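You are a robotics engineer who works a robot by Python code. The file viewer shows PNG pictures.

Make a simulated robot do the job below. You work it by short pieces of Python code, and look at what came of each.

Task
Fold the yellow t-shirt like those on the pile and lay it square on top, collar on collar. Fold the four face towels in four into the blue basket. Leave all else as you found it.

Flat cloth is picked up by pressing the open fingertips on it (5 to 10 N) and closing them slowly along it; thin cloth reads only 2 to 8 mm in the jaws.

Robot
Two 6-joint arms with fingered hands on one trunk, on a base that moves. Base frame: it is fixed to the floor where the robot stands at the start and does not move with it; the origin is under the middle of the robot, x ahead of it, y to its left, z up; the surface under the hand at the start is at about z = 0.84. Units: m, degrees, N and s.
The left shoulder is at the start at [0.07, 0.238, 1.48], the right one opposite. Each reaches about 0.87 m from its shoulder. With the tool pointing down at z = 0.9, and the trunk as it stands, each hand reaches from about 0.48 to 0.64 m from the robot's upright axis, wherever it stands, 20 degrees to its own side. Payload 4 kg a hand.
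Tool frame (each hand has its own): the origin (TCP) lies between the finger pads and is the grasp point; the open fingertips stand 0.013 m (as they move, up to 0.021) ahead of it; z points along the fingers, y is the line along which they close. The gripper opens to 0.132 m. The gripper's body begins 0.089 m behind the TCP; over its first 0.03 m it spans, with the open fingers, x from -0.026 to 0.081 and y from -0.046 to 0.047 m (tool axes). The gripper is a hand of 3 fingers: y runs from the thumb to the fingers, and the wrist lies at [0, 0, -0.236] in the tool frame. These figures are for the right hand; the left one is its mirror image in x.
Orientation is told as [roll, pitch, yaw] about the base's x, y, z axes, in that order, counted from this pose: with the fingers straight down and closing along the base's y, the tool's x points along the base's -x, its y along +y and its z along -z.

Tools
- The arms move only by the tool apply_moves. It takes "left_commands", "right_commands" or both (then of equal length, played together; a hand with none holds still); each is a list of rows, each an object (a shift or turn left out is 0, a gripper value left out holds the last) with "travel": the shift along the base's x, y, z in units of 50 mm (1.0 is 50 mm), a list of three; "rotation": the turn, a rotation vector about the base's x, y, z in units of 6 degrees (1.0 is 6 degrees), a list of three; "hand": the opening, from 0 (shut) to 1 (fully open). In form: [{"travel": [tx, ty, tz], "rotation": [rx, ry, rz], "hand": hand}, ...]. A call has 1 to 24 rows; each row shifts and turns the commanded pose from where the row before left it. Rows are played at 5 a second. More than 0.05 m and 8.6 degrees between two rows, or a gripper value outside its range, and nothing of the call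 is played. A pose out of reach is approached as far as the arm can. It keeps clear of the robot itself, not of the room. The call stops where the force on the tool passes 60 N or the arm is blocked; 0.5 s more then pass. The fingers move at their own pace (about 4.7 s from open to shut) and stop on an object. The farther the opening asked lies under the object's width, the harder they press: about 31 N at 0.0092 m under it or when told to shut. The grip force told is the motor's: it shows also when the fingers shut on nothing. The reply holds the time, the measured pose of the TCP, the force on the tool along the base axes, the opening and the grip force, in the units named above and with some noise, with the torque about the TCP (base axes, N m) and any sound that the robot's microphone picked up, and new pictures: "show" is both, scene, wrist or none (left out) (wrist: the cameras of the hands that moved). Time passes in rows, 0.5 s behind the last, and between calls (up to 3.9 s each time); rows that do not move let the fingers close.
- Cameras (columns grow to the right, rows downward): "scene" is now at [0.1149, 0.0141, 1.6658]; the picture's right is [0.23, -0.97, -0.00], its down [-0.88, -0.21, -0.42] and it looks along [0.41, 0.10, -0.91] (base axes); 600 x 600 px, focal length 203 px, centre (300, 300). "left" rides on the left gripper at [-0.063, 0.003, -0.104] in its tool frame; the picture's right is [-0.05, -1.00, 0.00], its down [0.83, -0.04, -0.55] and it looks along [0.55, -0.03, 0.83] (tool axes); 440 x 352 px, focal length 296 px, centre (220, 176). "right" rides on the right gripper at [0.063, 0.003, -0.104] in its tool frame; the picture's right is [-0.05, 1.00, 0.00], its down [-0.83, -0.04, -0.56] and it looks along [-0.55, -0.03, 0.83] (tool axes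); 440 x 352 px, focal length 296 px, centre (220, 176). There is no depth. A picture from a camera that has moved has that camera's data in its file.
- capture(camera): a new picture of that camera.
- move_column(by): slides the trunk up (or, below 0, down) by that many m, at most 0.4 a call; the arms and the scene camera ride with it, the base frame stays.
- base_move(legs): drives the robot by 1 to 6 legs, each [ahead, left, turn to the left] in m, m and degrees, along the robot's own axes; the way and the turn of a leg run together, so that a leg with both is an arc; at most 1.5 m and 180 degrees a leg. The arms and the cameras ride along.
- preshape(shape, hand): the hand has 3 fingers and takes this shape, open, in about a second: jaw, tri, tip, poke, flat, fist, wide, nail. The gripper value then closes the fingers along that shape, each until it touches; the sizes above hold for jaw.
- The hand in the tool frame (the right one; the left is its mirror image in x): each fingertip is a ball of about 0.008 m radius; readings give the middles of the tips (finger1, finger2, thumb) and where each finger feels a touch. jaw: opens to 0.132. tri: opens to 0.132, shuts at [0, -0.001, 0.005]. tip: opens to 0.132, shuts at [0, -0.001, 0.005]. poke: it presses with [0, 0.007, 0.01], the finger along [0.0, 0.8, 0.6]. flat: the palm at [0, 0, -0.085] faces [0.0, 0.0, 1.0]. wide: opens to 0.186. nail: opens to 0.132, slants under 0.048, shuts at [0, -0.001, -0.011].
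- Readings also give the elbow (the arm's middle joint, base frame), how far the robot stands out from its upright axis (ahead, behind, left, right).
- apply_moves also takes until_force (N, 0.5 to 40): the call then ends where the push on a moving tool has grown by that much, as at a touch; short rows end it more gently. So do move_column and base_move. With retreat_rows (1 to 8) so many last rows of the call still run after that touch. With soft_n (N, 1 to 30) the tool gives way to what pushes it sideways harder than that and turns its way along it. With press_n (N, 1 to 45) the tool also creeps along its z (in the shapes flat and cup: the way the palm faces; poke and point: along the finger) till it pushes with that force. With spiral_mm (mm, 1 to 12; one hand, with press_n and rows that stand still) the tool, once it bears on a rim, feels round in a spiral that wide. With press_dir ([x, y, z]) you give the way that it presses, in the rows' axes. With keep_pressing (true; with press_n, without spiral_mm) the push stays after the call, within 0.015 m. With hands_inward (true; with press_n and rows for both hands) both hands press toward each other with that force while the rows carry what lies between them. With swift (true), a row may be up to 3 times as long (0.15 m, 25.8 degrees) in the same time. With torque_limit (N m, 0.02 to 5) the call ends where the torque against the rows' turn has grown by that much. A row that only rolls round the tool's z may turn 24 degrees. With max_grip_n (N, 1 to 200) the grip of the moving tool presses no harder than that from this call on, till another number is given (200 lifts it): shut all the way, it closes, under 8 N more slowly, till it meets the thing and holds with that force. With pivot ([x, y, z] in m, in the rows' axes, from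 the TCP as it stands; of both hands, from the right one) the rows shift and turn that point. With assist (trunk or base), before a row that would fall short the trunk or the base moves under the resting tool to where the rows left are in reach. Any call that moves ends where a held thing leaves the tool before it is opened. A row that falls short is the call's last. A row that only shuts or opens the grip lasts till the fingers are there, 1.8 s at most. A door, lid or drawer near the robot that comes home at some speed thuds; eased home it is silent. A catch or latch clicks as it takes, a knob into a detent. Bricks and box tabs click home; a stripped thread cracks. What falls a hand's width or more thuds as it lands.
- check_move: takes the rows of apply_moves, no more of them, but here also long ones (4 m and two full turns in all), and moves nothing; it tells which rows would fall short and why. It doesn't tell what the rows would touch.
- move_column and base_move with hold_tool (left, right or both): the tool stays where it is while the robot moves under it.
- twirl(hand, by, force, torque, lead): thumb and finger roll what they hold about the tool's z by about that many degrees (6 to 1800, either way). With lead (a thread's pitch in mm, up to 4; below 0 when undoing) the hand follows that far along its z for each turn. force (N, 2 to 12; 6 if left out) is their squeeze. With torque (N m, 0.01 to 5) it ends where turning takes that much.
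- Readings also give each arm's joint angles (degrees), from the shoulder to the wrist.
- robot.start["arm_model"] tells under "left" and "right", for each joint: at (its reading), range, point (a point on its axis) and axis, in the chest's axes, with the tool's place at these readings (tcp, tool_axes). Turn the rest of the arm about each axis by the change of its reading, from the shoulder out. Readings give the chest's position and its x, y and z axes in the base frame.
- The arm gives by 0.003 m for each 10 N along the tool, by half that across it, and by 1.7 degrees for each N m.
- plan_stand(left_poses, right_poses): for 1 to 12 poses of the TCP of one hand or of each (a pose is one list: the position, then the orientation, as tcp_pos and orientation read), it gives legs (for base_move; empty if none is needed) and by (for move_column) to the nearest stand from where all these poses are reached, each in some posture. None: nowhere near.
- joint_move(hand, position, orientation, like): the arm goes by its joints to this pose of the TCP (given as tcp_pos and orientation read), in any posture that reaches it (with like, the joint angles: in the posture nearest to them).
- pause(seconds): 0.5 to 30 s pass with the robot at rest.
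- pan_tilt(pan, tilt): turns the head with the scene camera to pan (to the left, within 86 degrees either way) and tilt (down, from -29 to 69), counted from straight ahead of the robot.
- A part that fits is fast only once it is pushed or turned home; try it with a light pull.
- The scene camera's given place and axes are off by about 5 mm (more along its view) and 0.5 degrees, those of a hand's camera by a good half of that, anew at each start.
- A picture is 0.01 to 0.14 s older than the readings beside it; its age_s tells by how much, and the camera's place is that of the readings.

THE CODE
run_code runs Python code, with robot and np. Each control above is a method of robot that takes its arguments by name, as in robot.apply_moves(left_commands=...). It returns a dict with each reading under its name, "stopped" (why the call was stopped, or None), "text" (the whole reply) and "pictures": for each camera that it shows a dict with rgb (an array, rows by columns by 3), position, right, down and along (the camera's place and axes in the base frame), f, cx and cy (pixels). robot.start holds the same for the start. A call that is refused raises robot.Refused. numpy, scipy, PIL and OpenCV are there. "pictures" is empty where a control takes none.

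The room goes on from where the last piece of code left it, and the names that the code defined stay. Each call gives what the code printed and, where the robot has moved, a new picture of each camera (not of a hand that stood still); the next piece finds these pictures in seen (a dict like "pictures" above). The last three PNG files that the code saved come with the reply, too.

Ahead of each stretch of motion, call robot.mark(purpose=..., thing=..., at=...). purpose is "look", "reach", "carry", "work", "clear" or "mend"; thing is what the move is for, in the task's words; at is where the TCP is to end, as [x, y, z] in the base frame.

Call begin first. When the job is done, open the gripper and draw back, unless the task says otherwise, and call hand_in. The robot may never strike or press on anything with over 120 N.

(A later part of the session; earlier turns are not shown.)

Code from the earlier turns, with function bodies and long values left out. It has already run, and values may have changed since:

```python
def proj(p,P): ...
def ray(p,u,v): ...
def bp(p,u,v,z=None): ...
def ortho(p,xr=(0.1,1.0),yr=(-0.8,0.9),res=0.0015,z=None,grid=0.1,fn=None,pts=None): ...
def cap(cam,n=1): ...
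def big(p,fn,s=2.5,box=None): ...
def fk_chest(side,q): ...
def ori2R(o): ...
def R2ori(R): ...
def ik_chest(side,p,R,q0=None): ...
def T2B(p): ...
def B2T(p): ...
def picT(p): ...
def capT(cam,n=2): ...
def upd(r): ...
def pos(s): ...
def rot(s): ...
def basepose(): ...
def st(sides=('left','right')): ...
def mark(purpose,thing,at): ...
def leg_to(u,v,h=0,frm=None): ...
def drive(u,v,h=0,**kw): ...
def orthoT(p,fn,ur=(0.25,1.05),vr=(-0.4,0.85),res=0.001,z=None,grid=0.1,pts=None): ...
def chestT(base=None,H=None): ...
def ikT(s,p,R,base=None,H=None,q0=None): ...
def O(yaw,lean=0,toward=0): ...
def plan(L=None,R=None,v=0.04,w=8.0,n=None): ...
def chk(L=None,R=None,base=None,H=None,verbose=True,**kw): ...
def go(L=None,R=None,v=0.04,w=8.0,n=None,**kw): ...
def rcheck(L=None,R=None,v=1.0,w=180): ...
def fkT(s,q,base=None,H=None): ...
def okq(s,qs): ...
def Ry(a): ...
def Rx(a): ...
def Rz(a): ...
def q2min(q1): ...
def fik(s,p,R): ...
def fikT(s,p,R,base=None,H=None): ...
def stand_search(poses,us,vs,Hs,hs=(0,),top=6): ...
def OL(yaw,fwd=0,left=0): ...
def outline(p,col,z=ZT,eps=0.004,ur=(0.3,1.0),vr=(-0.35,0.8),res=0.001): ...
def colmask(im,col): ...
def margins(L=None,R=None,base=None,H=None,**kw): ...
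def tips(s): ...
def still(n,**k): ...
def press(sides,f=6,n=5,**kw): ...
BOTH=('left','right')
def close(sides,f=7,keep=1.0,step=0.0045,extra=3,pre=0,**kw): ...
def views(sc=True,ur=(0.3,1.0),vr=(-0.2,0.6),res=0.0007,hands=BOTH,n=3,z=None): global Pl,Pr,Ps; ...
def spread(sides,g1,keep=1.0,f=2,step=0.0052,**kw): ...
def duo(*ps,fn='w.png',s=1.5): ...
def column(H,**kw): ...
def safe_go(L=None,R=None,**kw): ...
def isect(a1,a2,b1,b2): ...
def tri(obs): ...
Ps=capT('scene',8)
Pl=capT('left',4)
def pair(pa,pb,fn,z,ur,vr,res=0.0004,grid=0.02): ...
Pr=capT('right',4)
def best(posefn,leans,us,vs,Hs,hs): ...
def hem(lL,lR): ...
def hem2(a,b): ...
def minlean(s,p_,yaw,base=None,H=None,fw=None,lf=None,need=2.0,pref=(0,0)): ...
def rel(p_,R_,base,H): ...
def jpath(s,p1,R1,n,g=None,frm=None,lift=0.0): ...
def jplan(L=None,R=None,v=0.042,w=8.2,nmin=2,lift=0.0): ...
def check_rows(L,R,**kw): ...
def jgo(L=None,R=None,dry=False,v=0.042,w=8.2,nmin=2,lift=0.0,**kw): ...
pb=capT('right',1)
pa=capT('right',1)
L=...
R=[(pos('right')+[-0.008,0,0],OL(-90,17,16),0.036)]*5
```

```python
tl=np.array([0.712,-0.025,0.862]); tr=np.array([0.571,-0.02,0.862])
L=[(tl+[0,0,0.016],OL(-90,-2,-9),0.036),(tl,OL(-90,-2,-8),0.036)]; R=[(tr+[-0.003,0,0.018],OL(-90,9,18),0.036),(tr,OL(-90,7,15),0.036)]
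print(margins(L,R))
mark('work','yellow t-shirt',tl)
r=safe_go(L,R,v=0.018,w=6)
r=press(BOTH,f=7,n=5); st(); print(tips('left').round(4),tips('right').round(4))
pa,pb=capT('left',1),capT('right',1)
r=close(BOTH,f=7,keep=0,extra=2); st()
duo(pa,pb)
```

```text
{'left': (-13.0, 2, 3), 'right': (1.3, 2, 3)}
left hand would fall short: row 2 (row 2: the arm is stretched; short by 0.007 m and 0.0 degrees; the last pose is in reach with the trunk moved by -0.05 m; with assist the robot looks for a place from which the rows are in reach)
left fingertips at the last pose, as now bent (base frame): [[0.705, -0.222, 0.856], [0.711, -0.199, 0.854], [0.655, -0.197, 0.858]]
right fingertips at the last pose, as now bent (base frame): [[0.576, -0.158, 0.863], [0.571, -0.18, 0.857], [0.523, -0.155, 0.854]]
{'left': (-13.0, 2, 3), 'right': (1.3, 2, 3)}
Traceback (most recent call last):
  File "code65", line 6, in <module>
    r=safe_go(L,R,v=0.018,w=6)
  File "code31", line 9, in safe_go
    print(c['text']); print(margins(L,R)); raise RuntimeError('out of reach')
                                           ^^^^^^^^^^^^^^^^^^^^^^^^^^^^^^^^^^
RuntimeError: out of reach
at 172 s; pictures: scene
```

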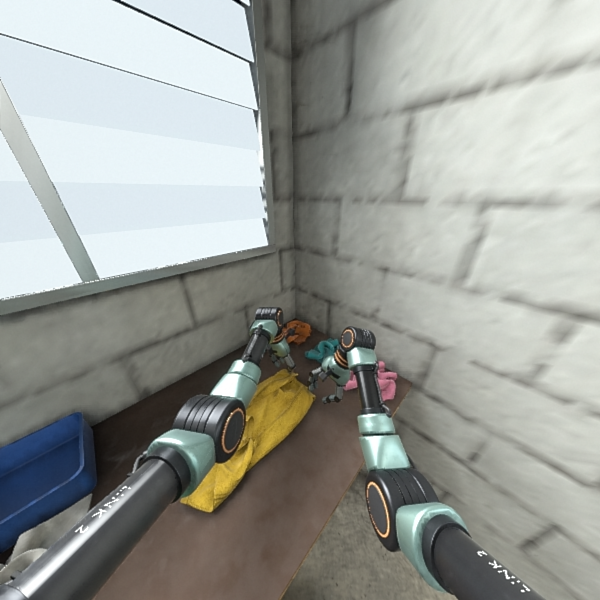

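```python
print([(l,round(fikT('left',tl-[0,0,0.008],OL(-90,-1,-l))[1],1)) for l in (9,10,11,12,13,14)])
L=[(tl+[0,0,0.016],OL(-90,-1,-12),0.036),(tl,OL(-90,-1,-12.5),0.036)]
print(margins(L,R))
r=safe_go(L,R,v=0.018,w=6)
r=press(BOTH,f=7,n=5); st(); print(tips('left').round(4),tips('right').round(4))
pa,pb=capT('left',1),capT('right',1)
r=close(BOTH,f=7,keep=0,extra=2); st()
duo(pa,pb)
```

```text
[(9, np.float64(-11.1)), (10, np.float64(1.8)), (11, np.float64(4.0)), (12, np.float64(5.4)), (13, np.float64(6.5)), (14, np.float64(6.7))]
{'left': (6.1, 0, 3), 'right': (1.3, 2, 3)}
left pos [ 0.7117 -0.0259  0.8577] ori [ -1.1 -12.6 -89.9] F [0.1 1.5 6.3] open 0.0357 grip 0.0 q [60.9, -13.4, 0.0, 32.8, 1.4, -84.3, 56.1]
right pos [ 0.5712 -0.0188  0.8583] ori [  7.1  14.8 -89. ] F [-0.5 -1.7  6.9] open 0.0361 grip 0.0 q [45.8, -15.9, 0.0, 59.4, 5.5, -108.5, -31.6]
t 175.1 base [  0.173   0.428 -44.8  ] H 1.2206 stopped: None
[[ 0.7383 -0.0392  0.8549]
 [ 0.7373 -0.0153  0.8493]
 [ 0.6853 -0.0269  0.854 ]] [[ 0.5979 -0.0068  0.8588]
 [ 0.5975 -0.0293  0.8536]
 [ 0.5452 -0.0176  0.8512]]
left pos [ 0.7144 -0.0273  0.8548] ori [ -0.7 -12.7 -90. ] F [4.  0.4 6.7] open 0.0076 grip 31.2 q [61.3, -13.4, 0.0, 31.6, 1.1, -83.2, 56.1]
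right pos [ 0.5744 -0.0175  0.8544] ori [  7.7  14.7 -88.9] F [ 2.7 -1.6  7.7] open 0.0067 grip 31.1 q [45.3, -16.1, 0.0, 59.6, 5.5, -107.6, -31.7]
t 179.6 base [  0.173   0.428 -44.8  ] H 1.2205 stopped: None
at 180 s; pictures: scene, right, left, w.png
```

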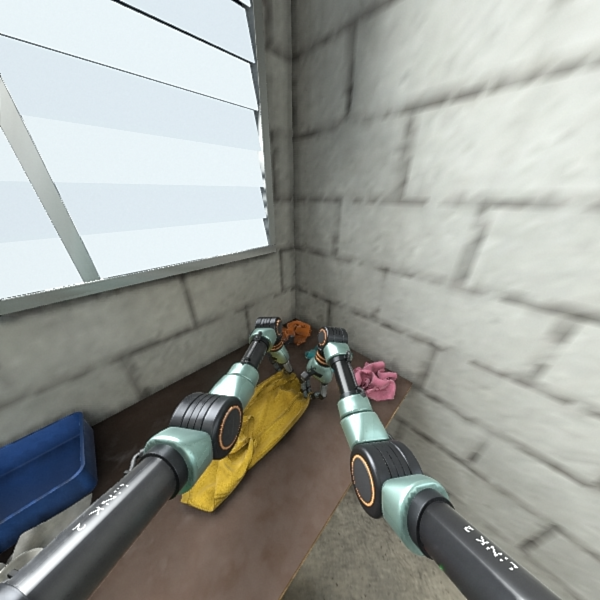

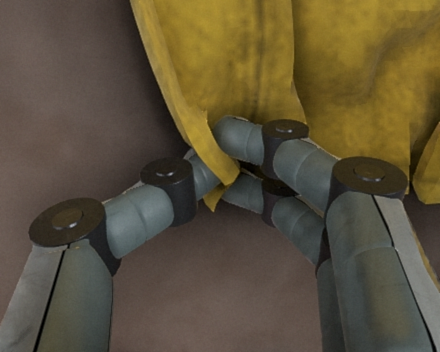

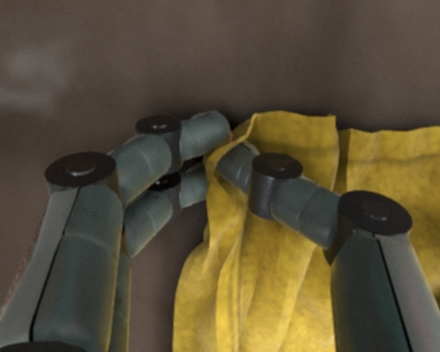

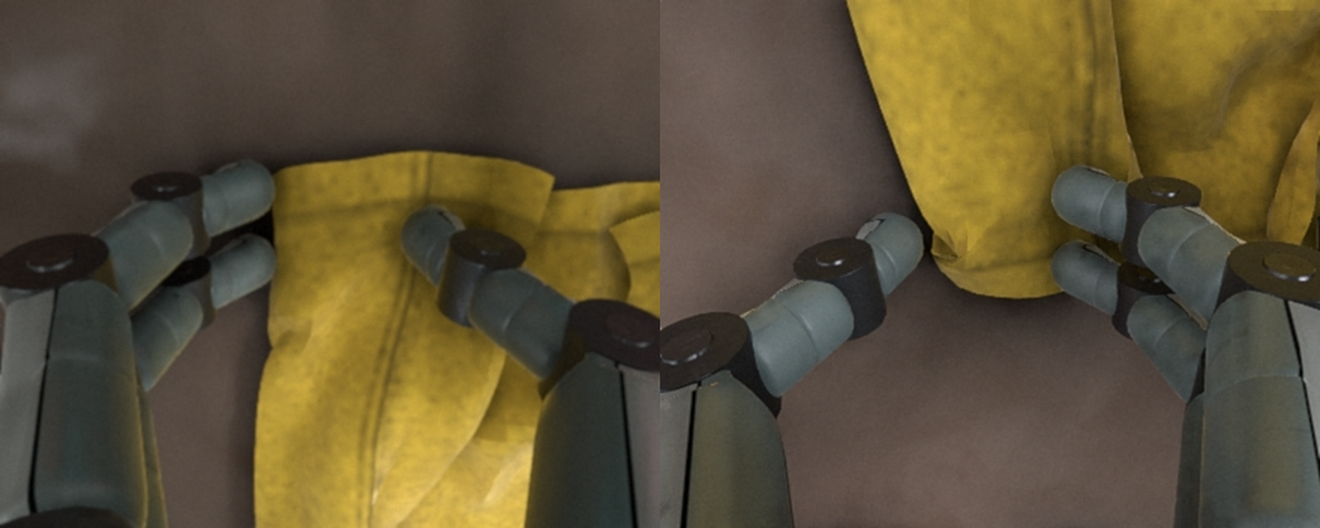

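```python
print(minlean('left',[0.716,0.0,0.885],-90,need=1.5,pref=(0,-12)),minlean('right',[0.568,0.0,0.885],-90,need=1.0,pref=(7,15)))
L=[([0.715,-0.02,0.87],OL(-90,-1,-12),0),([0.716,-0.002,0.885],OL(-90,-1,-12),0)]
R=[([0.572,-0.015,0.87],OL(-90,9,18),0),([0.568,0.0,0.885],OL(-90,14,23),0)]
print(margins(L,R))
mark('work','yellow t-shirt',[0.716,0.29,0.9])
r=safe_go(L,R,v=0.015,w=6); st()
r=column(1.268); st()
views(ur=(0.42,0.9),vr=(-0.25,0.55))
```

```text
(np.float64(0.0), np.int64(0), np.int64(-12)) (np.float64(5.0990195135927845), np.int64(8), np.int64(20))
{'left': (6.6, 1, 2), 'right': (2.4, 0, 2)}
left pos [ 0.7133 -0.0014  0.8802] ori [ -1.3 -12.1 -89.4] F [ 0.1 -0.1  0.2] open 0.0062 grip 13.2 q [54.6, -12.9, 0.0, 49.3, 0.4, -95.1, 55.4]
right pos [5.666e-01 4.000e-04 8.818e-01] ori [ 14.5  23.2 -87.1] F [ 0.9 -0.2  0.7] open 0.0023 grip 14.1 q [42.1, -13.5, 0.0, 68.4, 18.5, -112.6, -28.6]
t 181.0 base [  0.173   0.428 -44.8  ] H 1.2205 stopped: None
left pos [ 0.7136 -0.0017  0.928 ] ori [ -1.5 -11.9 -89.4] F [0.  0.  0.2] open 0.003 grip 13.9 q [54.9, -12.8, 0.0, 48.7, 0.6, -95.1, 55.4]
right pos [5.668e-01 8.000e-04 9.287e-01] ori [ 14.4  23.2 -87.1] F [ 0.7 -0.   0.7] open 0.0023 grip 13.6 q [42.0, -13.5, 0.0, 68.3, 18.4, -112.5, -28.7]
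t 182.3 base [  0.173   0.428 -44.8  ] H 1.2683 stopped: None
at 183 s; pictures: scene, right, left, o0.png, w.png
```

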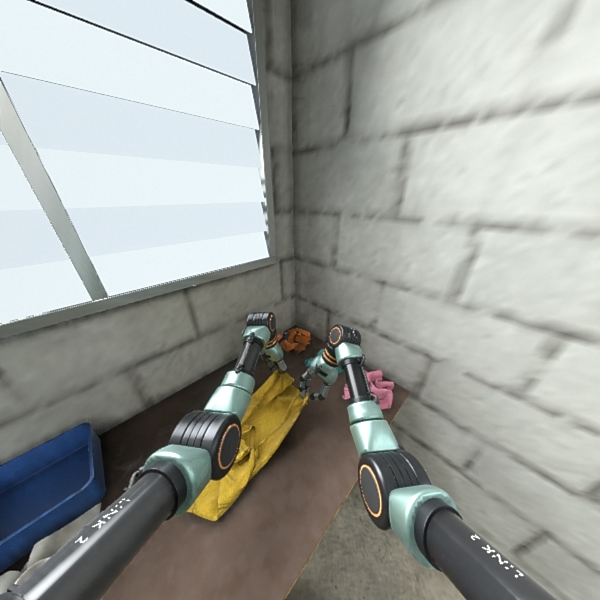

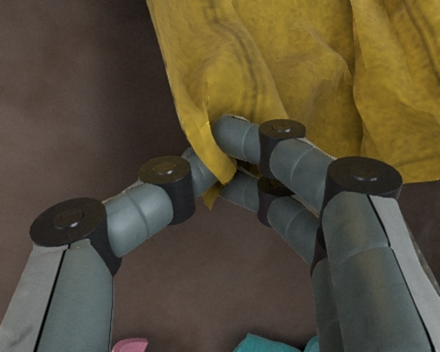

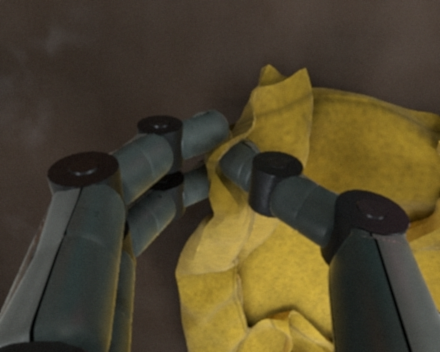

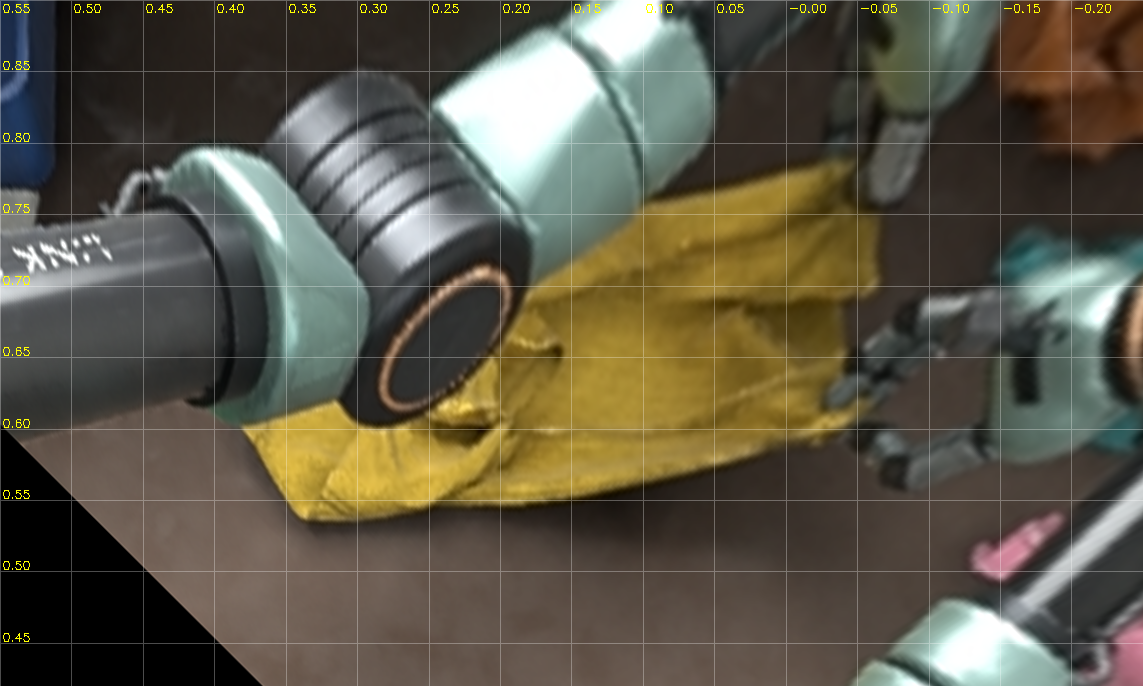

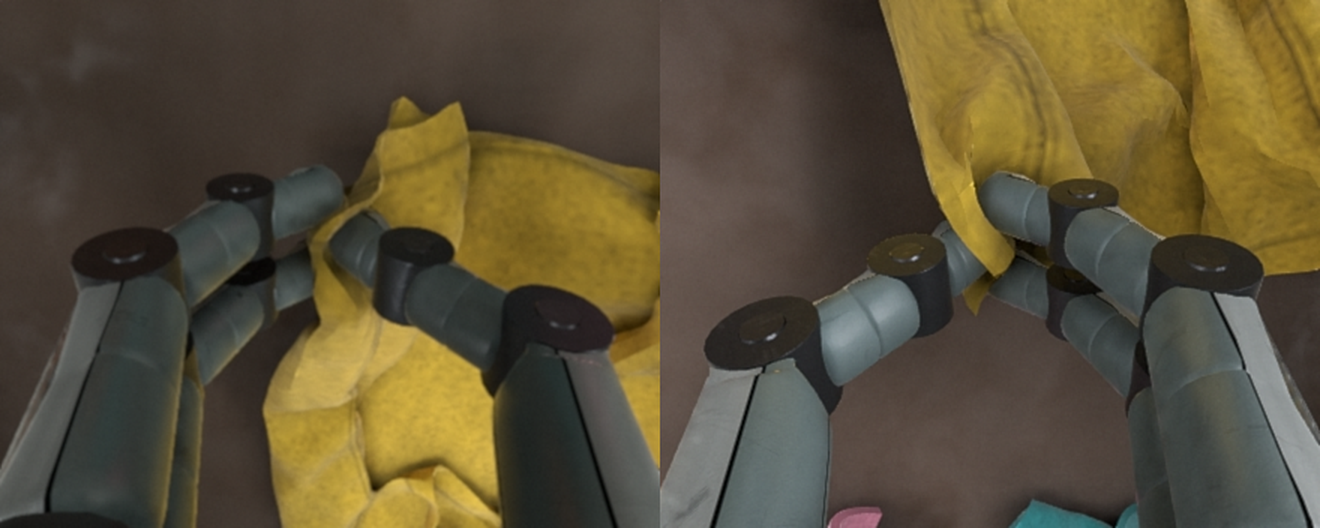

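```python
r=drive(0.171,0.428+0.255,-44.8); st()
views(ur=(0.42,0.9),vr=(-0.05,0.6),res=0.0006)
orthoT(Pr,'o1.png',ur=(0.48,0.78),vr=(0.08,0.38),res=0.0004,grid=0.02,z=0.855)
```

```text
left pos [0.7126 0.2517 0.9288] ori [ -1.4 -11.9 -89.4] F [-0.  -0.2  0.2] open 0.0028 grip 13.8 q [54.4, -12.9, 0.0, 50.0, 0.5, -95.6, 55.3]
right pos [0.5659 0.2543 0.93  ] ori [ 14.5  23.1 -87.1] F [ 0.9 -0.3  0.9] open 0.0023 grip 14.1 q [41.7, -13.8, 0.0, 69.2, 18.1, -112.9, -28.6]
t 184.8 base [  0.174   0.685 -45.1  ] H 1.2686 stopped: None
at 185 s; pictures: scene, right, left, o0.png, w.png, o1.png
```

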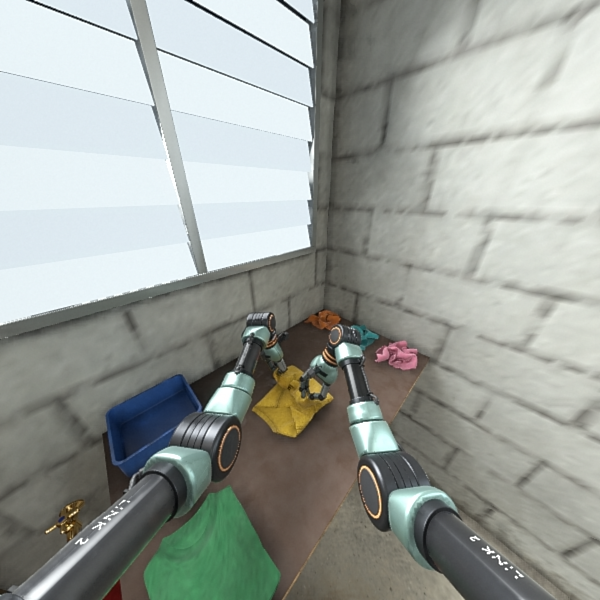

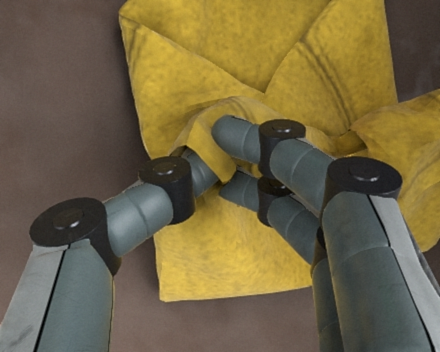

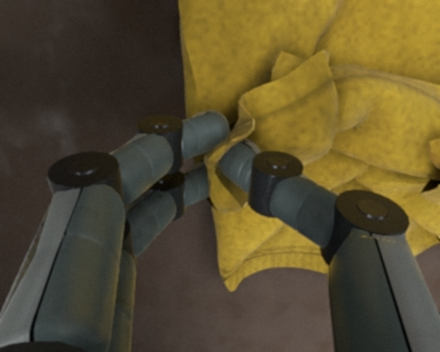

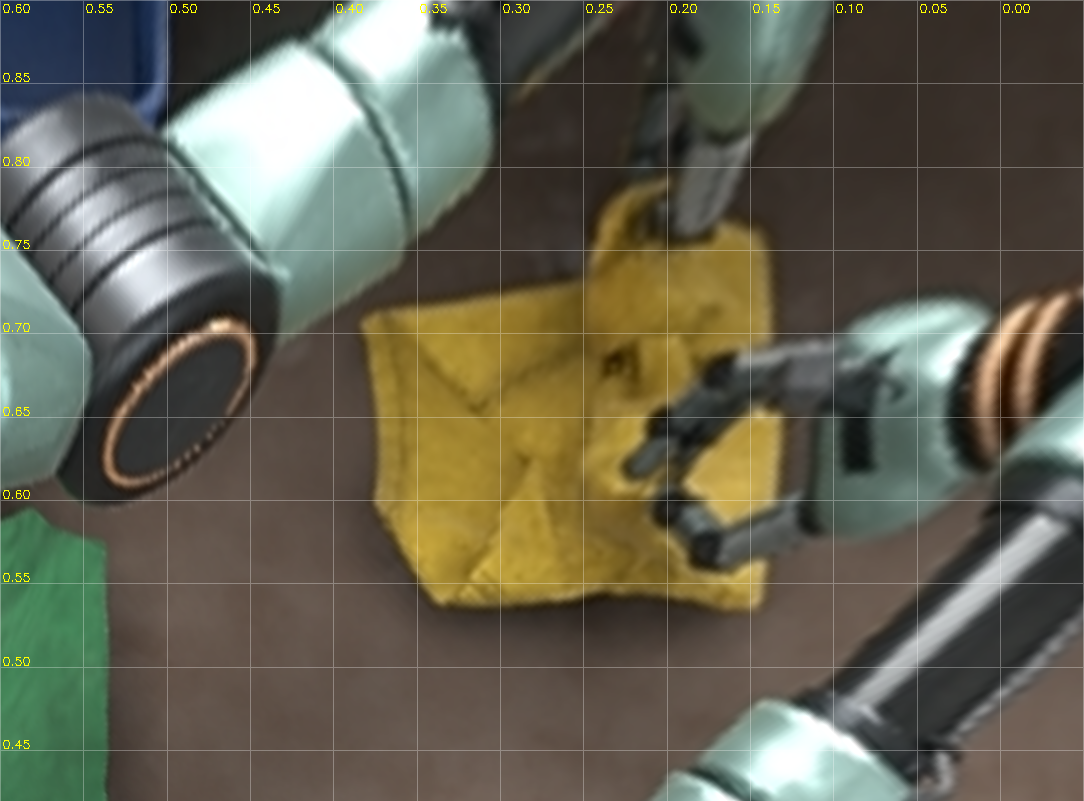

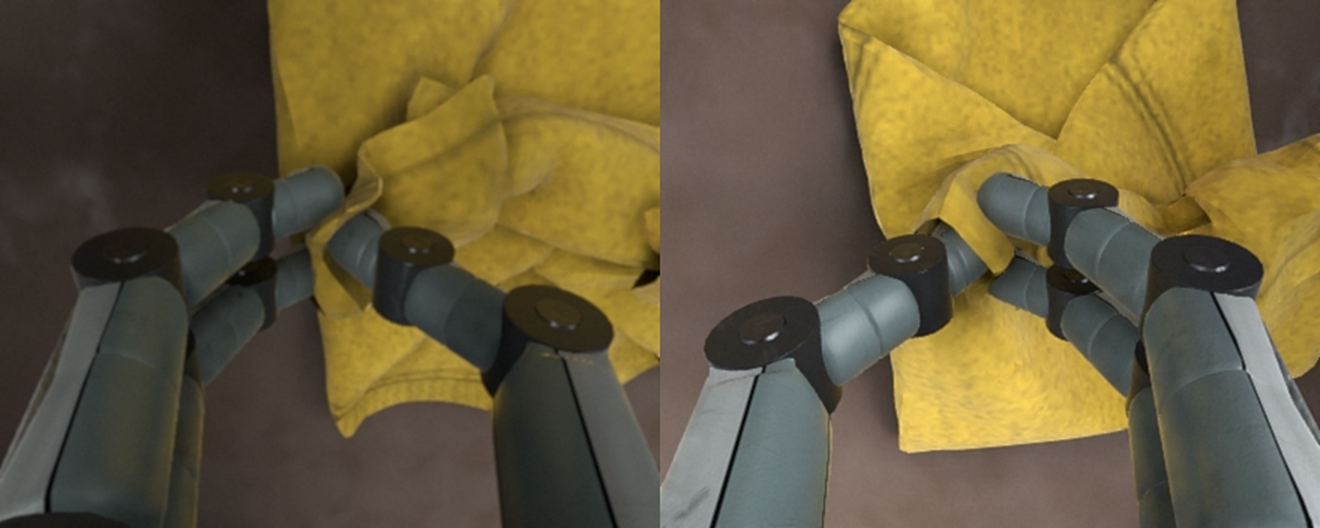

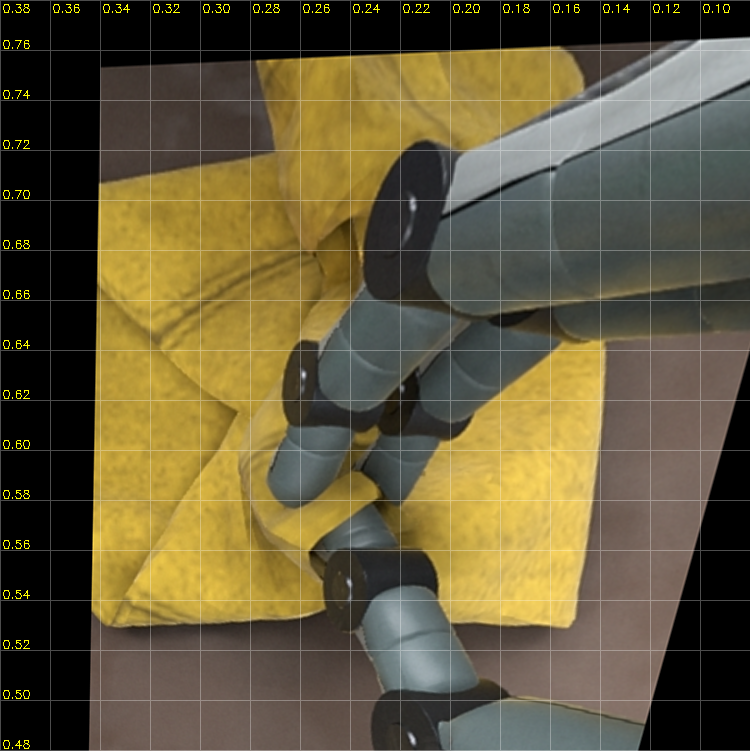

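```python
print(minlean('left',[0.716,0.312,0.888],-90,need=1.5,pref=(0,-20)),minlean('right',[0.56,0.314,0.886],-90,need=1.0,pref=(7,15)))
L=[([0.714,0.285,0.915],OL(-90,-2,-12),0),([0.716,0.312,0.89],OL(-90,-3,-12),0)]
R=[([0.562,0.287,0.915],OL(-90,20,31),0),([0.559,0.314,0.888],OL(-90,23,40),0)]
print(margins(L,R,v=0.02))
R2=[([0.562,0.287,0.915],OL(-90,10,28),0),([0.559,0.314,0.888],OL(-90,6,32),0)]
print(margins(L,R2,v=0.02))
```

```text
(np.float64(0.0), np.int64(0), np.int64(-20)) (np.float64(21.02379604162864), np.int64(8), np.int64(36))
{'left': (6.4, 0, 4), 'right': (1.7, 1, 4)}
{'left': (6.4, 0, 4), 'right': (-1.0, 3, 4)}
at 185 s; pictures: none, as the robot has not moved
```

```python
r=drive(0.174,0.685+0.075,-45.1)
L=[(pos('left')+[0,0.012,-0.02],OL(-90,-1,-13),0),(pos('left')+[0.001,0.018,-0.045],OL(-90,-1,-14),0)]
R=[(pos('right')+[-0.004,0.010,-0.02],OL(-90,9,22),0),(pos('right')+[-0.008,0.015,-0.047],OL(-90,3,20),0)]
print(margins(L,R,v=0.02))
r=safe_go(L,R,v=0.015); st()
views(ur=(0.42,0.9),vr=(-0.05,0.6),res=0.0006)
orthoT(Pr,'o1.png',ur=(0.48,0.78),vr=(0.12,0.42),res=0.0004,grid=0.02,z=0.855)
```

```text
{'left': (6.0, 1, 4), 'right': (-0.7, 3, 4)}
right hand would fall short: row 2 (row 2: the arm would meet the robot's body; short by 0.006 m and 1.0 degrees; the last pose is in reach with the trunk moved by 0.05 m; with assist the robot looks for a place from which the rows are in reach)
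left fingertips at the last pose, as now bent (base frame): [[0.781, 0.14, 0.882], [0.787, 0.162, 0.876], [0.771, 0.155, 0.881]]
right fingertips at the last pose, as now bent (base frame): [[0.636, 0.203, 0.883], [0.63, 0.181, 0.874], [0.621, 0.195, 0.88]]
{'left': (6.0, 0, 2), 'right': (-0.7, 1, 2)}
Traceback (most recent call last):
  File "code70", line 6, in <module>
    r=safe_go(L,R,v=0.015); st()
  File "code31", line 9, in safe_go
    print(c['text']); print(margins(L,R)); raise RuntimeError('out of reach')
                                           ^^^^^^^^^^^^^^^^^^^^^^^^^^^^^^^^^^
RuntimeError: out of reach
at 187 s; pictures: scene, right, left
```

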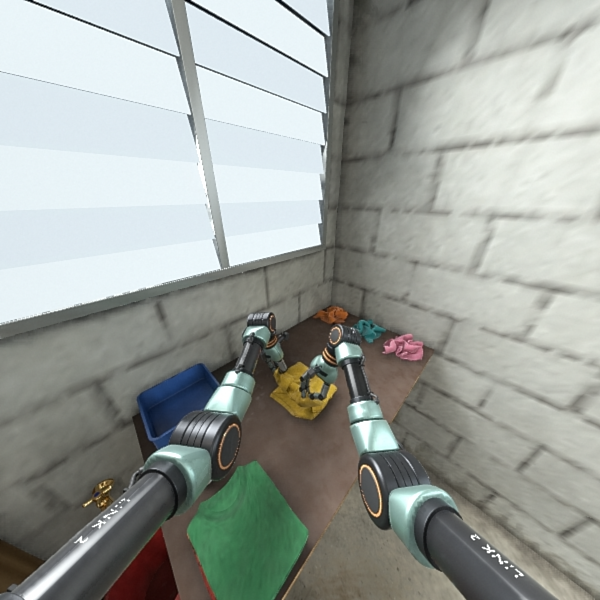

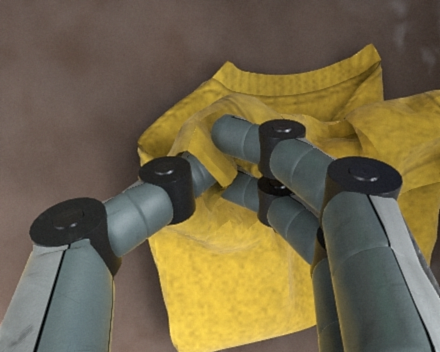

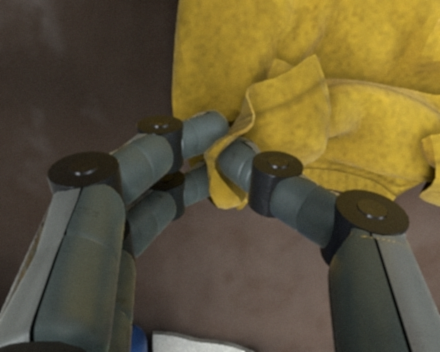

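```python
st()
Pr=capT('right',2); print([bp(Pr,*uv,0.852).round(3).tolist() for uv in [(176,348),(310,327),(228,63),(372,45)]])
R=[(pos('right')+[-0.004,0.010,-0.02],OL(-90,10,24),0),(pos('right')+[-0.008,0.015,-0.047],OL(-90,4,24),0)]
print(margins(L,R,v=0.02))
r=safe_go(L,R,v=0.015); st()
views(ur=(0.42,0.9),vr=(-0.05,0.6),res=0.0006)
orthoT(Pr,'o1.png',ur=(0.48,0.78),vr=(0.12,0.42),res=0.0004,grid=0.02,z=0.855)
```

```text
left pos [0.713  0.3266 0.9277] ori [ -1.4 -11.9 -89.4] F [-0.  -0.3 -0.3] open 0.0028 grip 13.9 q [54.9, -12.8, 0.0, 48.7, 0.6, -95.0, 55.4]
right pos [0.5664 0.3291 0.9291] ori [ 14.4  23.2 -87.1] F [ 0.9 -0.8  1. ] open 0.0023 grip 13.9 q [42.1, -13.5, 0.0, 68.3, 18.4, -112.5, -28.7]
t 186.5 base [  0.169   0.756 -45.   ] H 1.2683 stopped: None
[[0.536, 0.185, 0.852], [0.642, 0.176, 0.852], [0.593, 0.38, 0.852], [0.699, 0.386, 0.852]]
{'left': (6.0, 1, 4), 'right': (1.5, 3, 4)}
left pos [0.714  0.3453 0.8833] ori [ -0.9 -14.  -90.1] F [ 0.2 -0.1  0.2] open 0.0028 grip 13.9 q [47.0, -11.4, 0.0, 54.9, 1.4, -91.7, 52.6]
right pos [0.5588 0.3445 0.8823] ori [  4.3  24.1 -89.2] F [ 1.  -0.9  0.4] open 0.0023 grip 14.0 q [44.1, -15.4, 0.0, 56.2, 12.0, -110.8, -29.7]
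t 187.8 base [  0.169   0.755 -45.   ] H 1.2683 stopped: None
at 188 s; pictures: scene, right, left, o0.png, w.png, o1.png
```

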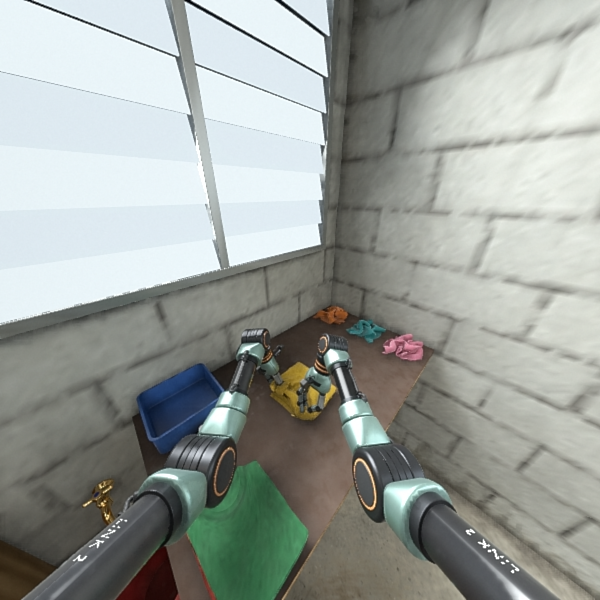

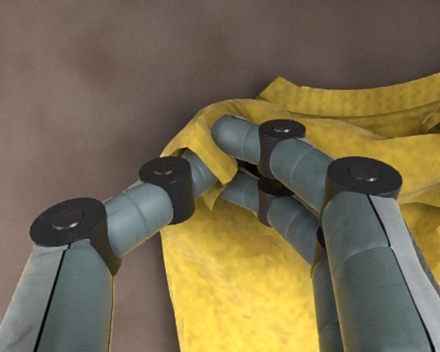

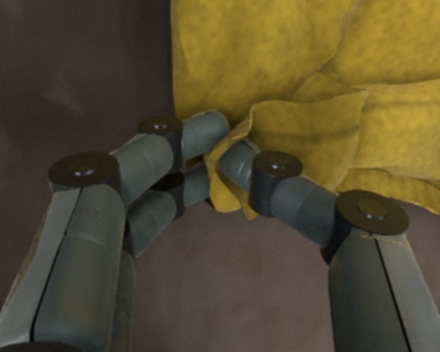

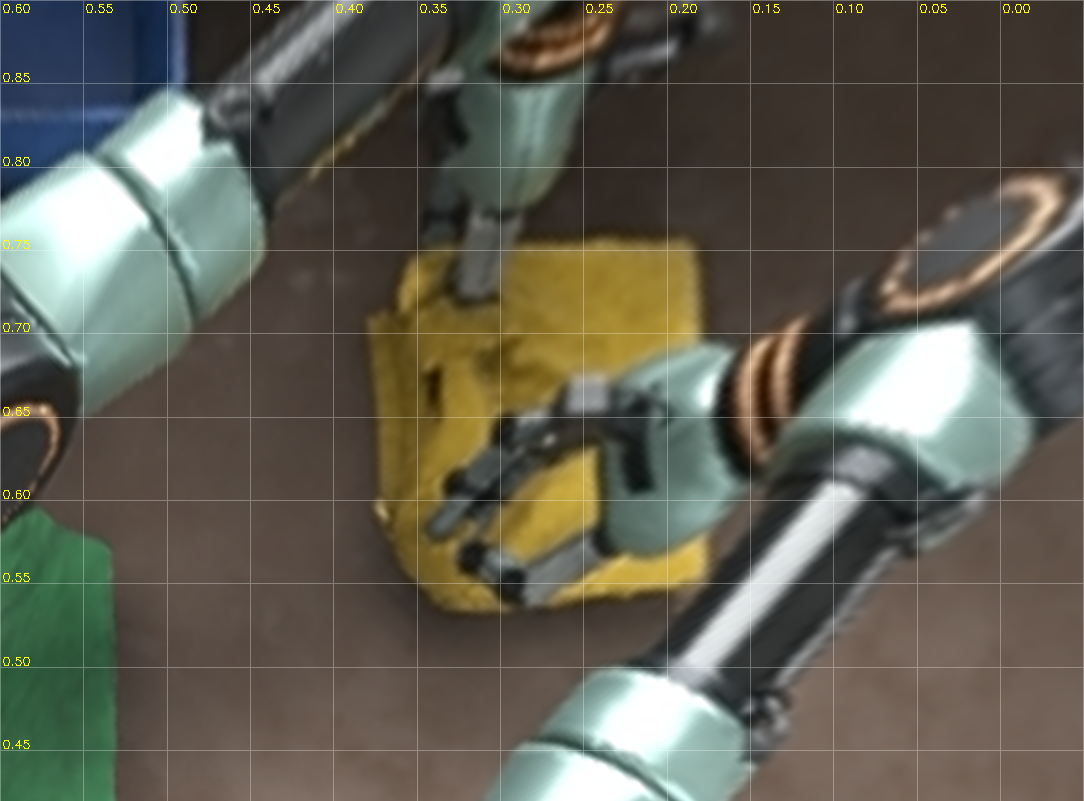

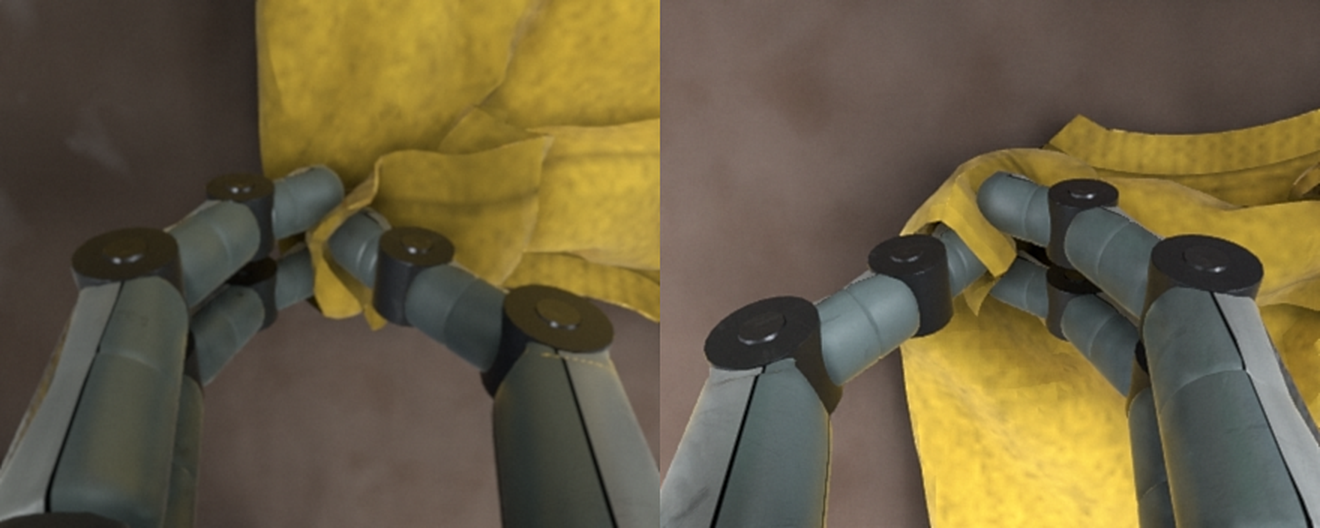

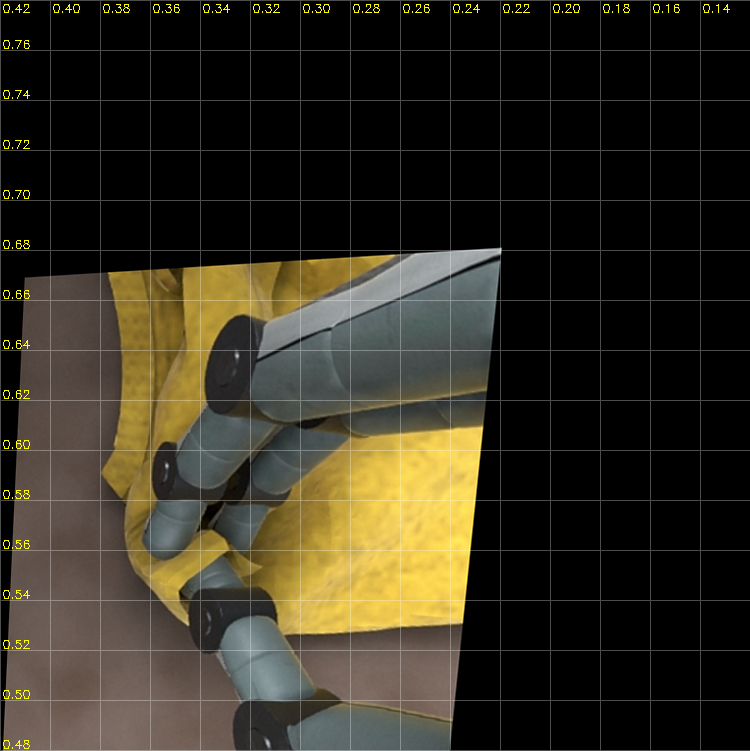

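```python
pl0,pr0=pos('left'),pos('right')
L=[(pl0+[0,0,0.001],None,0.03),(pl0+[0.006,0.008,0.02],OL(-90,0,-14),0.036),(pl0+[0.012,0.0,0.05],OL(-90,2,-14),0.04)]
R=[(pr0+[0,0,0.001],None,0.03),(pr0+[-0.004,0.004,0.02],OL(-90,10,24),0.036),(pr0+[-0.008,-0.012,0.05],OL(-90,18,22),0.04)]
print(margins(L,R,v=0.02))
mark('clear','yellow t-shirt',L[-1][0])
r=safe_go(L,R,v=0.02,n=[6,1,2]); st()
views(ur=(0.42,0.9),vr=(-0.05,0.6),res=0.0006)
def fe(fl,ll,fr,lr):
    return [('left',[0.712,0.21,0.86],OL(-180,-fl,ll)),('right',[0.565,0.205,0.86],OL(-180,fr,lr)),('right',[0.565,0.205,0.89],OL(-180,fr,lr))]
best(fe,[(10,0,10,10),(10,5,15,15),(15,5,15,15),(5,5,20,15),(10,5,20,20),(5,0,25,15)],np.arange(0.12,0.215,0.015),np.arange(0.5,0.78,0.01),[1.22,1.268,1.31],[-35,-40,-45,-50])
```

```text
{'left': (6.1, 4, 5), 'right': (0.4, 2, 5)}
left pos [0.7253 0.3451 0.9334] ori [  1.8 -14.1 -90.3] F [ 0.1 -0.1 -0.2] open 0.0405 grip 0.0 q [49.3, -11.8, 0.0, 59.9, -0.7, -97.2, 52.9]
right pos [0.5498 0.3324 0.9321] ori [ 19.   21.4 -86. ] F [ 0.6 -0.   0.9] open 0.0391 grip 0.1 q [35.9, -13.0, 0.0, 79.4, 19.5, -113.5, -29.6]
t 191.3 base [  0.169   0.756 -45.   ] H 1.2683 stopped: None
(10, 0, 10, 10) [(-7.5, 0.21, 0.6, 1.22, -40), (-7.7, 0.21, 0.65, 1.22, -50)]
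(10, 5, 15, 15) [(-7.4, 0.21, 0.58, 1.22, -40), (-7.9, 0.21, 0.55, 1.22, -35)]
(15, 5, 15, 15) [(-9.9, 0.21, 0.62, 1.22, -50), (-10.1, 0.21, 0.54, 1.22, -35)]
(5, 5, 20, 15) [(-3.7, 0.21, 0.57, 1.22, -35), (-4.1, 0.21, 0.56, 1.22, -35)]
(10, 5, 20, 20) [(-3.1, 0.21, 0.54, 1.268, -35), (-3.4, 0.21, 0.58, 1.22, -40)]
(5, 0, 25, 15) [(0.2, 0.21, 0.61, 1.22, -40), (-0.4, 0.21, 0.64, 1.22, -45)]
at 191 s; pictures: scene, right, left, o0.png, w.png
```

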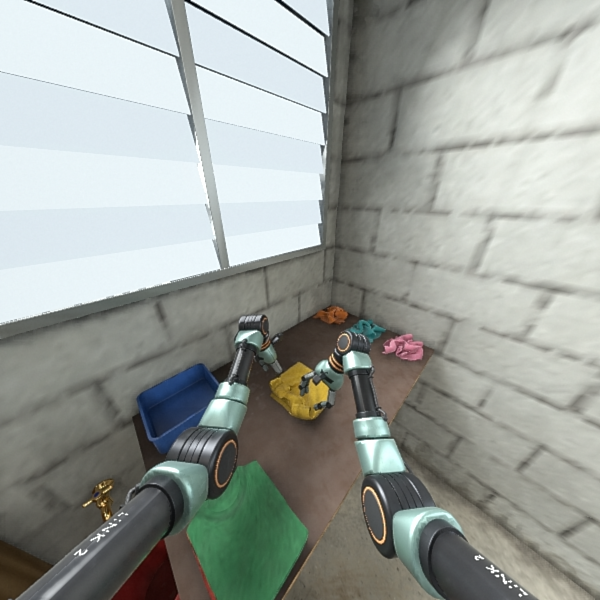

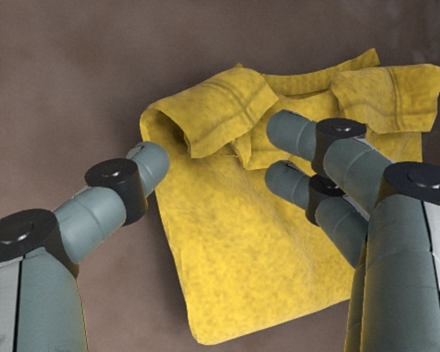

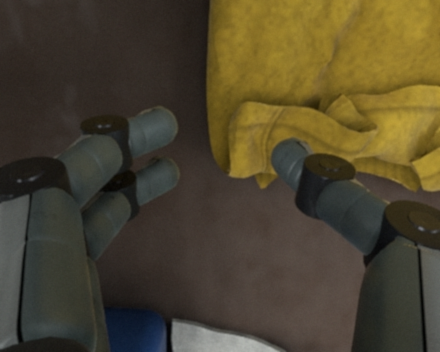

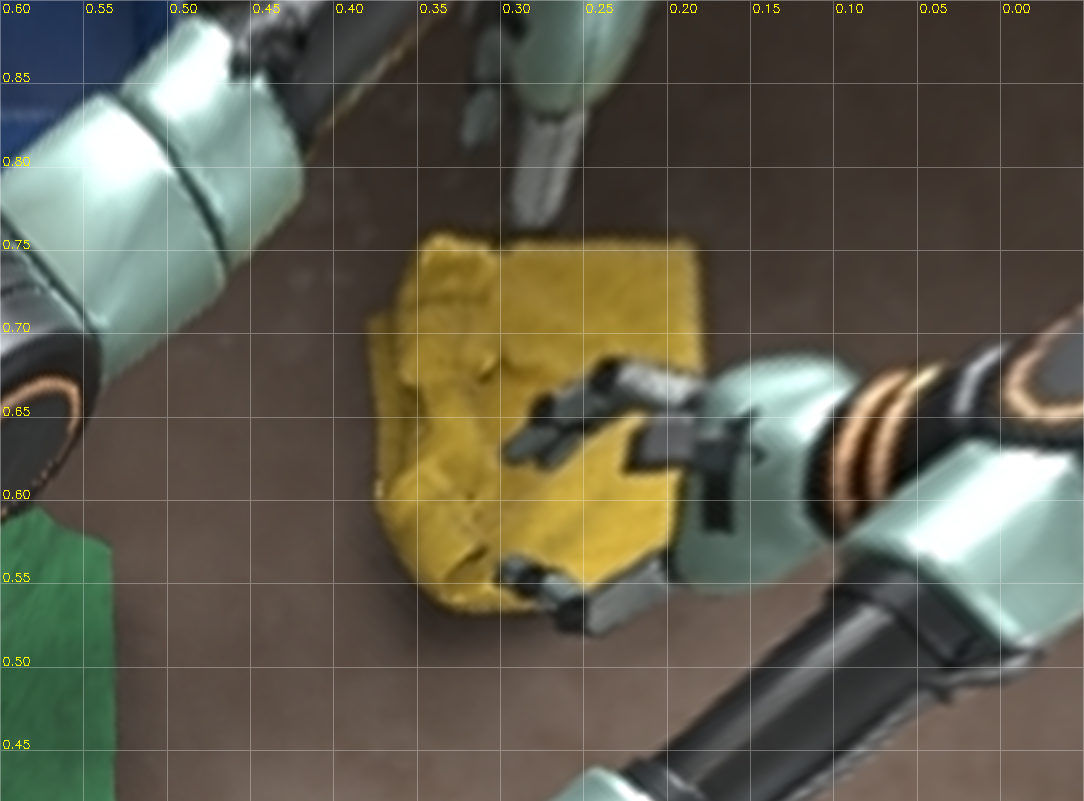

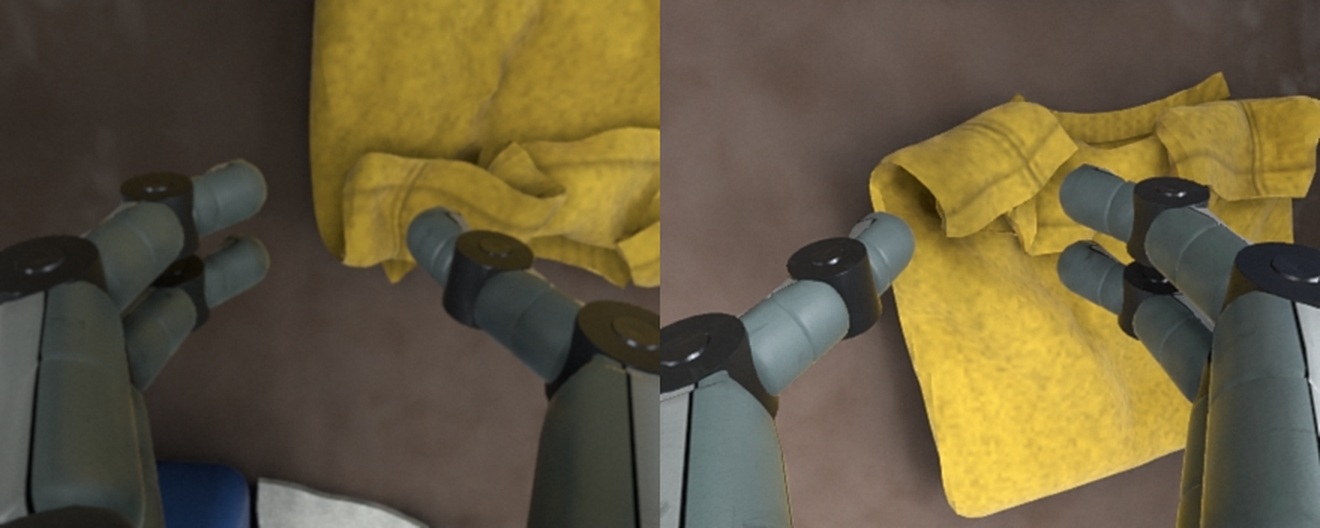

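```python
print(outline(Ps,'yellow',z=0.855).round(3).tolist())
print([bp(Pr,*uv,0.852).round(3).tolist() for uv in [(195,342),(350,300)]])
def fe(fl,ll,fr,lr):
    return [('left',[0.712,0.21,0.858],OL(-180,-fl,ll)),('right',[0.563,0.205,0.858],OL(-180,fr,lr)),('right',[0.563,0.205,0.88],OL(-180,fr,lr))]
best(fe,[(0,0,20,20),(0,0,20,25),(0,0,25,20),(0,5,20,25),(0,5,25,25),(0,5,15,30),(-5,5,20,25),(0,3,20,30)],np.arange(0.14,0.215,0.01),np.arange(0.5,0.72,0.01),[1.22,1.245,1.268],[-30,-35,-40,-45])
```

```text
[[0.746, 0.207], [0.746, 0.224], [0.74, 0.223], [0.746, 0.226], [0.746, 0.292], [0.74, 0.297], [0.751, 0.341], [0.741, 0.357], [0.705, 0.37], [0.693, 0.385], [0.615, 0.377], [0.589, 0.38], [0.554, 0.364], [0.533, 0.344], [0.528, 0.301], [0.535, 0.302], [0.536, 0.296], [0.537, 0.306], [0.55, 0.313], [0.564, 0.301], [0.557, 0.281], [0.552, 0.281], [0.547, 0.251], [0.57, 0.206], [0.605, 0.201], [0.604, 0.209], [0.612, 0.211], [0.612, 0.234], [0.634, 0.228], [0.632, 0.244], [0.608, 0.274], [0.62, 0.307], [0.651, 0.287], [0.672, 0.257], [0.68, 0.23], [0.673, 0.199], [0.681, 0.194], [0.677, 0.186], [0.707, 0.188], [0.7, 0.194], [0.714, 0.196], [0.714, 0.189], [0.73, 0.189], [0.735, 0.195], [0.718, 0.195]]
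[[0.538, 0.184, 0.852], [0.678, 0.179, 0.852]]
(0, 0, 20, 20) [(2.4, 0.21, 0.64, 1.245, -45), (2.3, 0.2, 0.64, 1.22, -45)]
(0, 0, 20, 25) [(3.4, 0.19, 0.63, 1.245, -45), (3.3, 0.18, 0.63, 1.22, -45)]
(0, 0, 25, 20) [(2.7, 0.2, 0.64, 1.22, -45), (2.4, 0.21, 0.64, 1.245, -45)]
(0, 5, 20, 25) [(2.3, 0.21, 0.62, 1.245, -45), (1.2, 0.2, 0.62, 1.22, -45)]
(0, 5, 25, 25) [(2.5, 0.21, 0.62, 1.245, -45), (2.3, 0.2, 0.62, 1.22, -45)]
(0, 5, 15, 30) [(2.7, 0.2, 0.61, 1.268, -45), (2.5, 0.21, 0.61, 1.268, -45)]
(-5, 5, 20, 25) [(1.8, 0.2, 0.62, 1.268, -45), (1.8, 0.19, 0.62, 1.245, -45)]
(0, 3, 20, 30) [(3.4, 0.2, 0.62, 1.245, -45), (3.3, 0.2, 0.61, 1.268, -45)]
at 191 s; pictures: none, as the robot has not moved
```

```python
mark('reach','yellow t-shirt',[0.712,0.2,0.9])
r=drive(0.2,0.615,-45); st()
Lt=([0.712,0.20,0.905],OL(-180,0,3),0.046); Rt=([0.562,0.192,0.905],OL(-180,20,27),0.046)
print(fikT('left',*Lt[:2])[:2],fikT('right',*Rt[:2])[:2])
WL,WR=jgo(Lt,Rt,dry=True)
```

```text
left pos [0.7573 0.2057 0.9335] ori [  1.9 -14.1 -90.2] F [-0.1 -0.2  0. ] open 0.0407 grip 0.1 q [49.3, -11.8, 0.0, 59.9, -0.7, -97.2, 52.9]
right pos [0.5814 0.193  0.9328] ori [ 19.   21.4 -86. ] F [0.6 0.2 0.9] open 0.0391 grip 0.0 q [36.0, -13.0, 0.0, 79.4, 19.5, -113.6, -29.5]
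t 193.3 base [  0.206   0.618 -45.1  ] H 1.2683 stopped: None
(array([ 64.80105343, -17.27012864,   0.        ,  25.19586833,
        -8.87265125, -93.5625233 , -29.50493694]), np.float64(3.0099767037642486)) (array([  32.94713152,   -8.21846394,    0.        ,   77.55445606,
         28.71349331, -110.56064398,   59.90916793]), np.float64(4.439356024849715))
every row is in reach
left fingertips at the last pose, as now bent (base frame): [[0.721, -0.01, 0.898], [0.744, -0.016, 0.898], [0.747, 0.042, 0.902]]
right fingertips at the last pose, as now bent (base frame): [[0.601, 0.017, 0.892], [0.58, 0.025, 0.884], [0.598, 0.071, 0.914]] {'left': (3.0, 11, 12), 'right': (2.0, 0, 12)} min z {'left': np.float64(0.905), 'right': np.float64(0.905)}
at 193 s; pictures: scene, right, left
```

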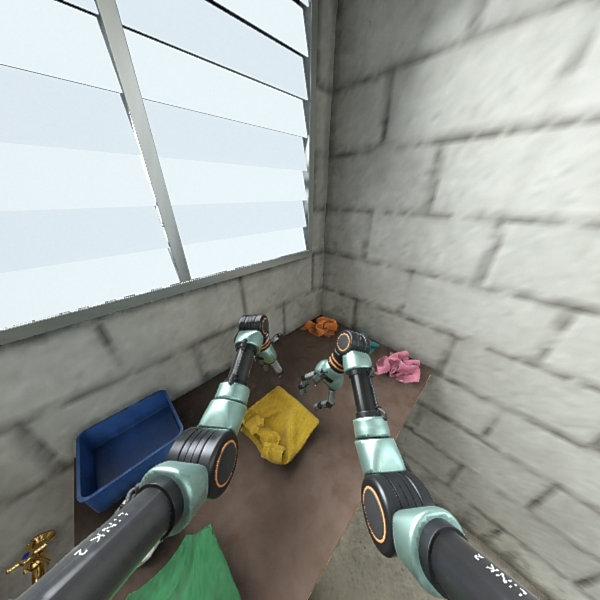

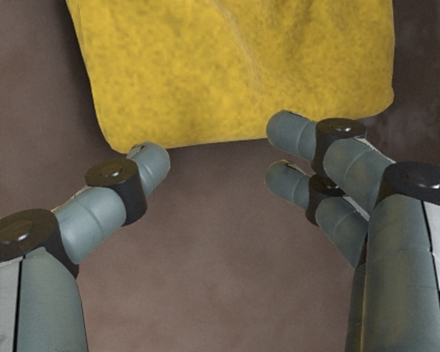

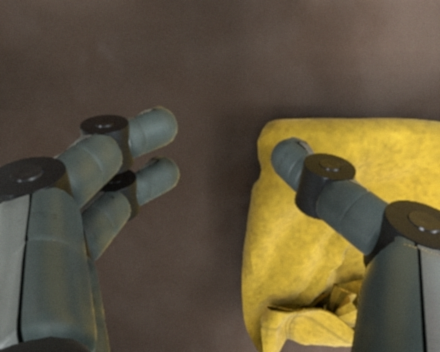

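```python
Pl=capT('left',2); Pr=capT('right',2); Ps=capT('scene',3)
pair(Pl,Pr,'p0.png',0.852,(0.5,0.78),(0.14,0.40),res=0.00042)
r=go(WL,WR,v=0.049,w=8.5); st()
views(ur=(0.42,0.9),vr=(-0.05,0.6),res=0.0006)
```

```text
left pos [0.7122 0.1997 0.9038] ori [ -3.   0. 180.] F [0.2 0.1 0.1] open 0.0469 grip 0.0 q [62.5, -17.5, 0.0, 29.7, -9.5, -95.7, -30.0]
right pos [0.5619 0.1915 0.9047] ori [-28.   19.2 175.1] F [0.7 0.1 1. ] open 0.0449 grip 0.1 q [32.4, -8.4, 0.0, 78.9, 28.4, -111.2, 60.2]
t 197.0 base [  0.206   0.618 -45.1  ] H 1.2683 stopped: None
at 197 s; pictures: scene, right, left, p0.png, o0.png, w.png
```

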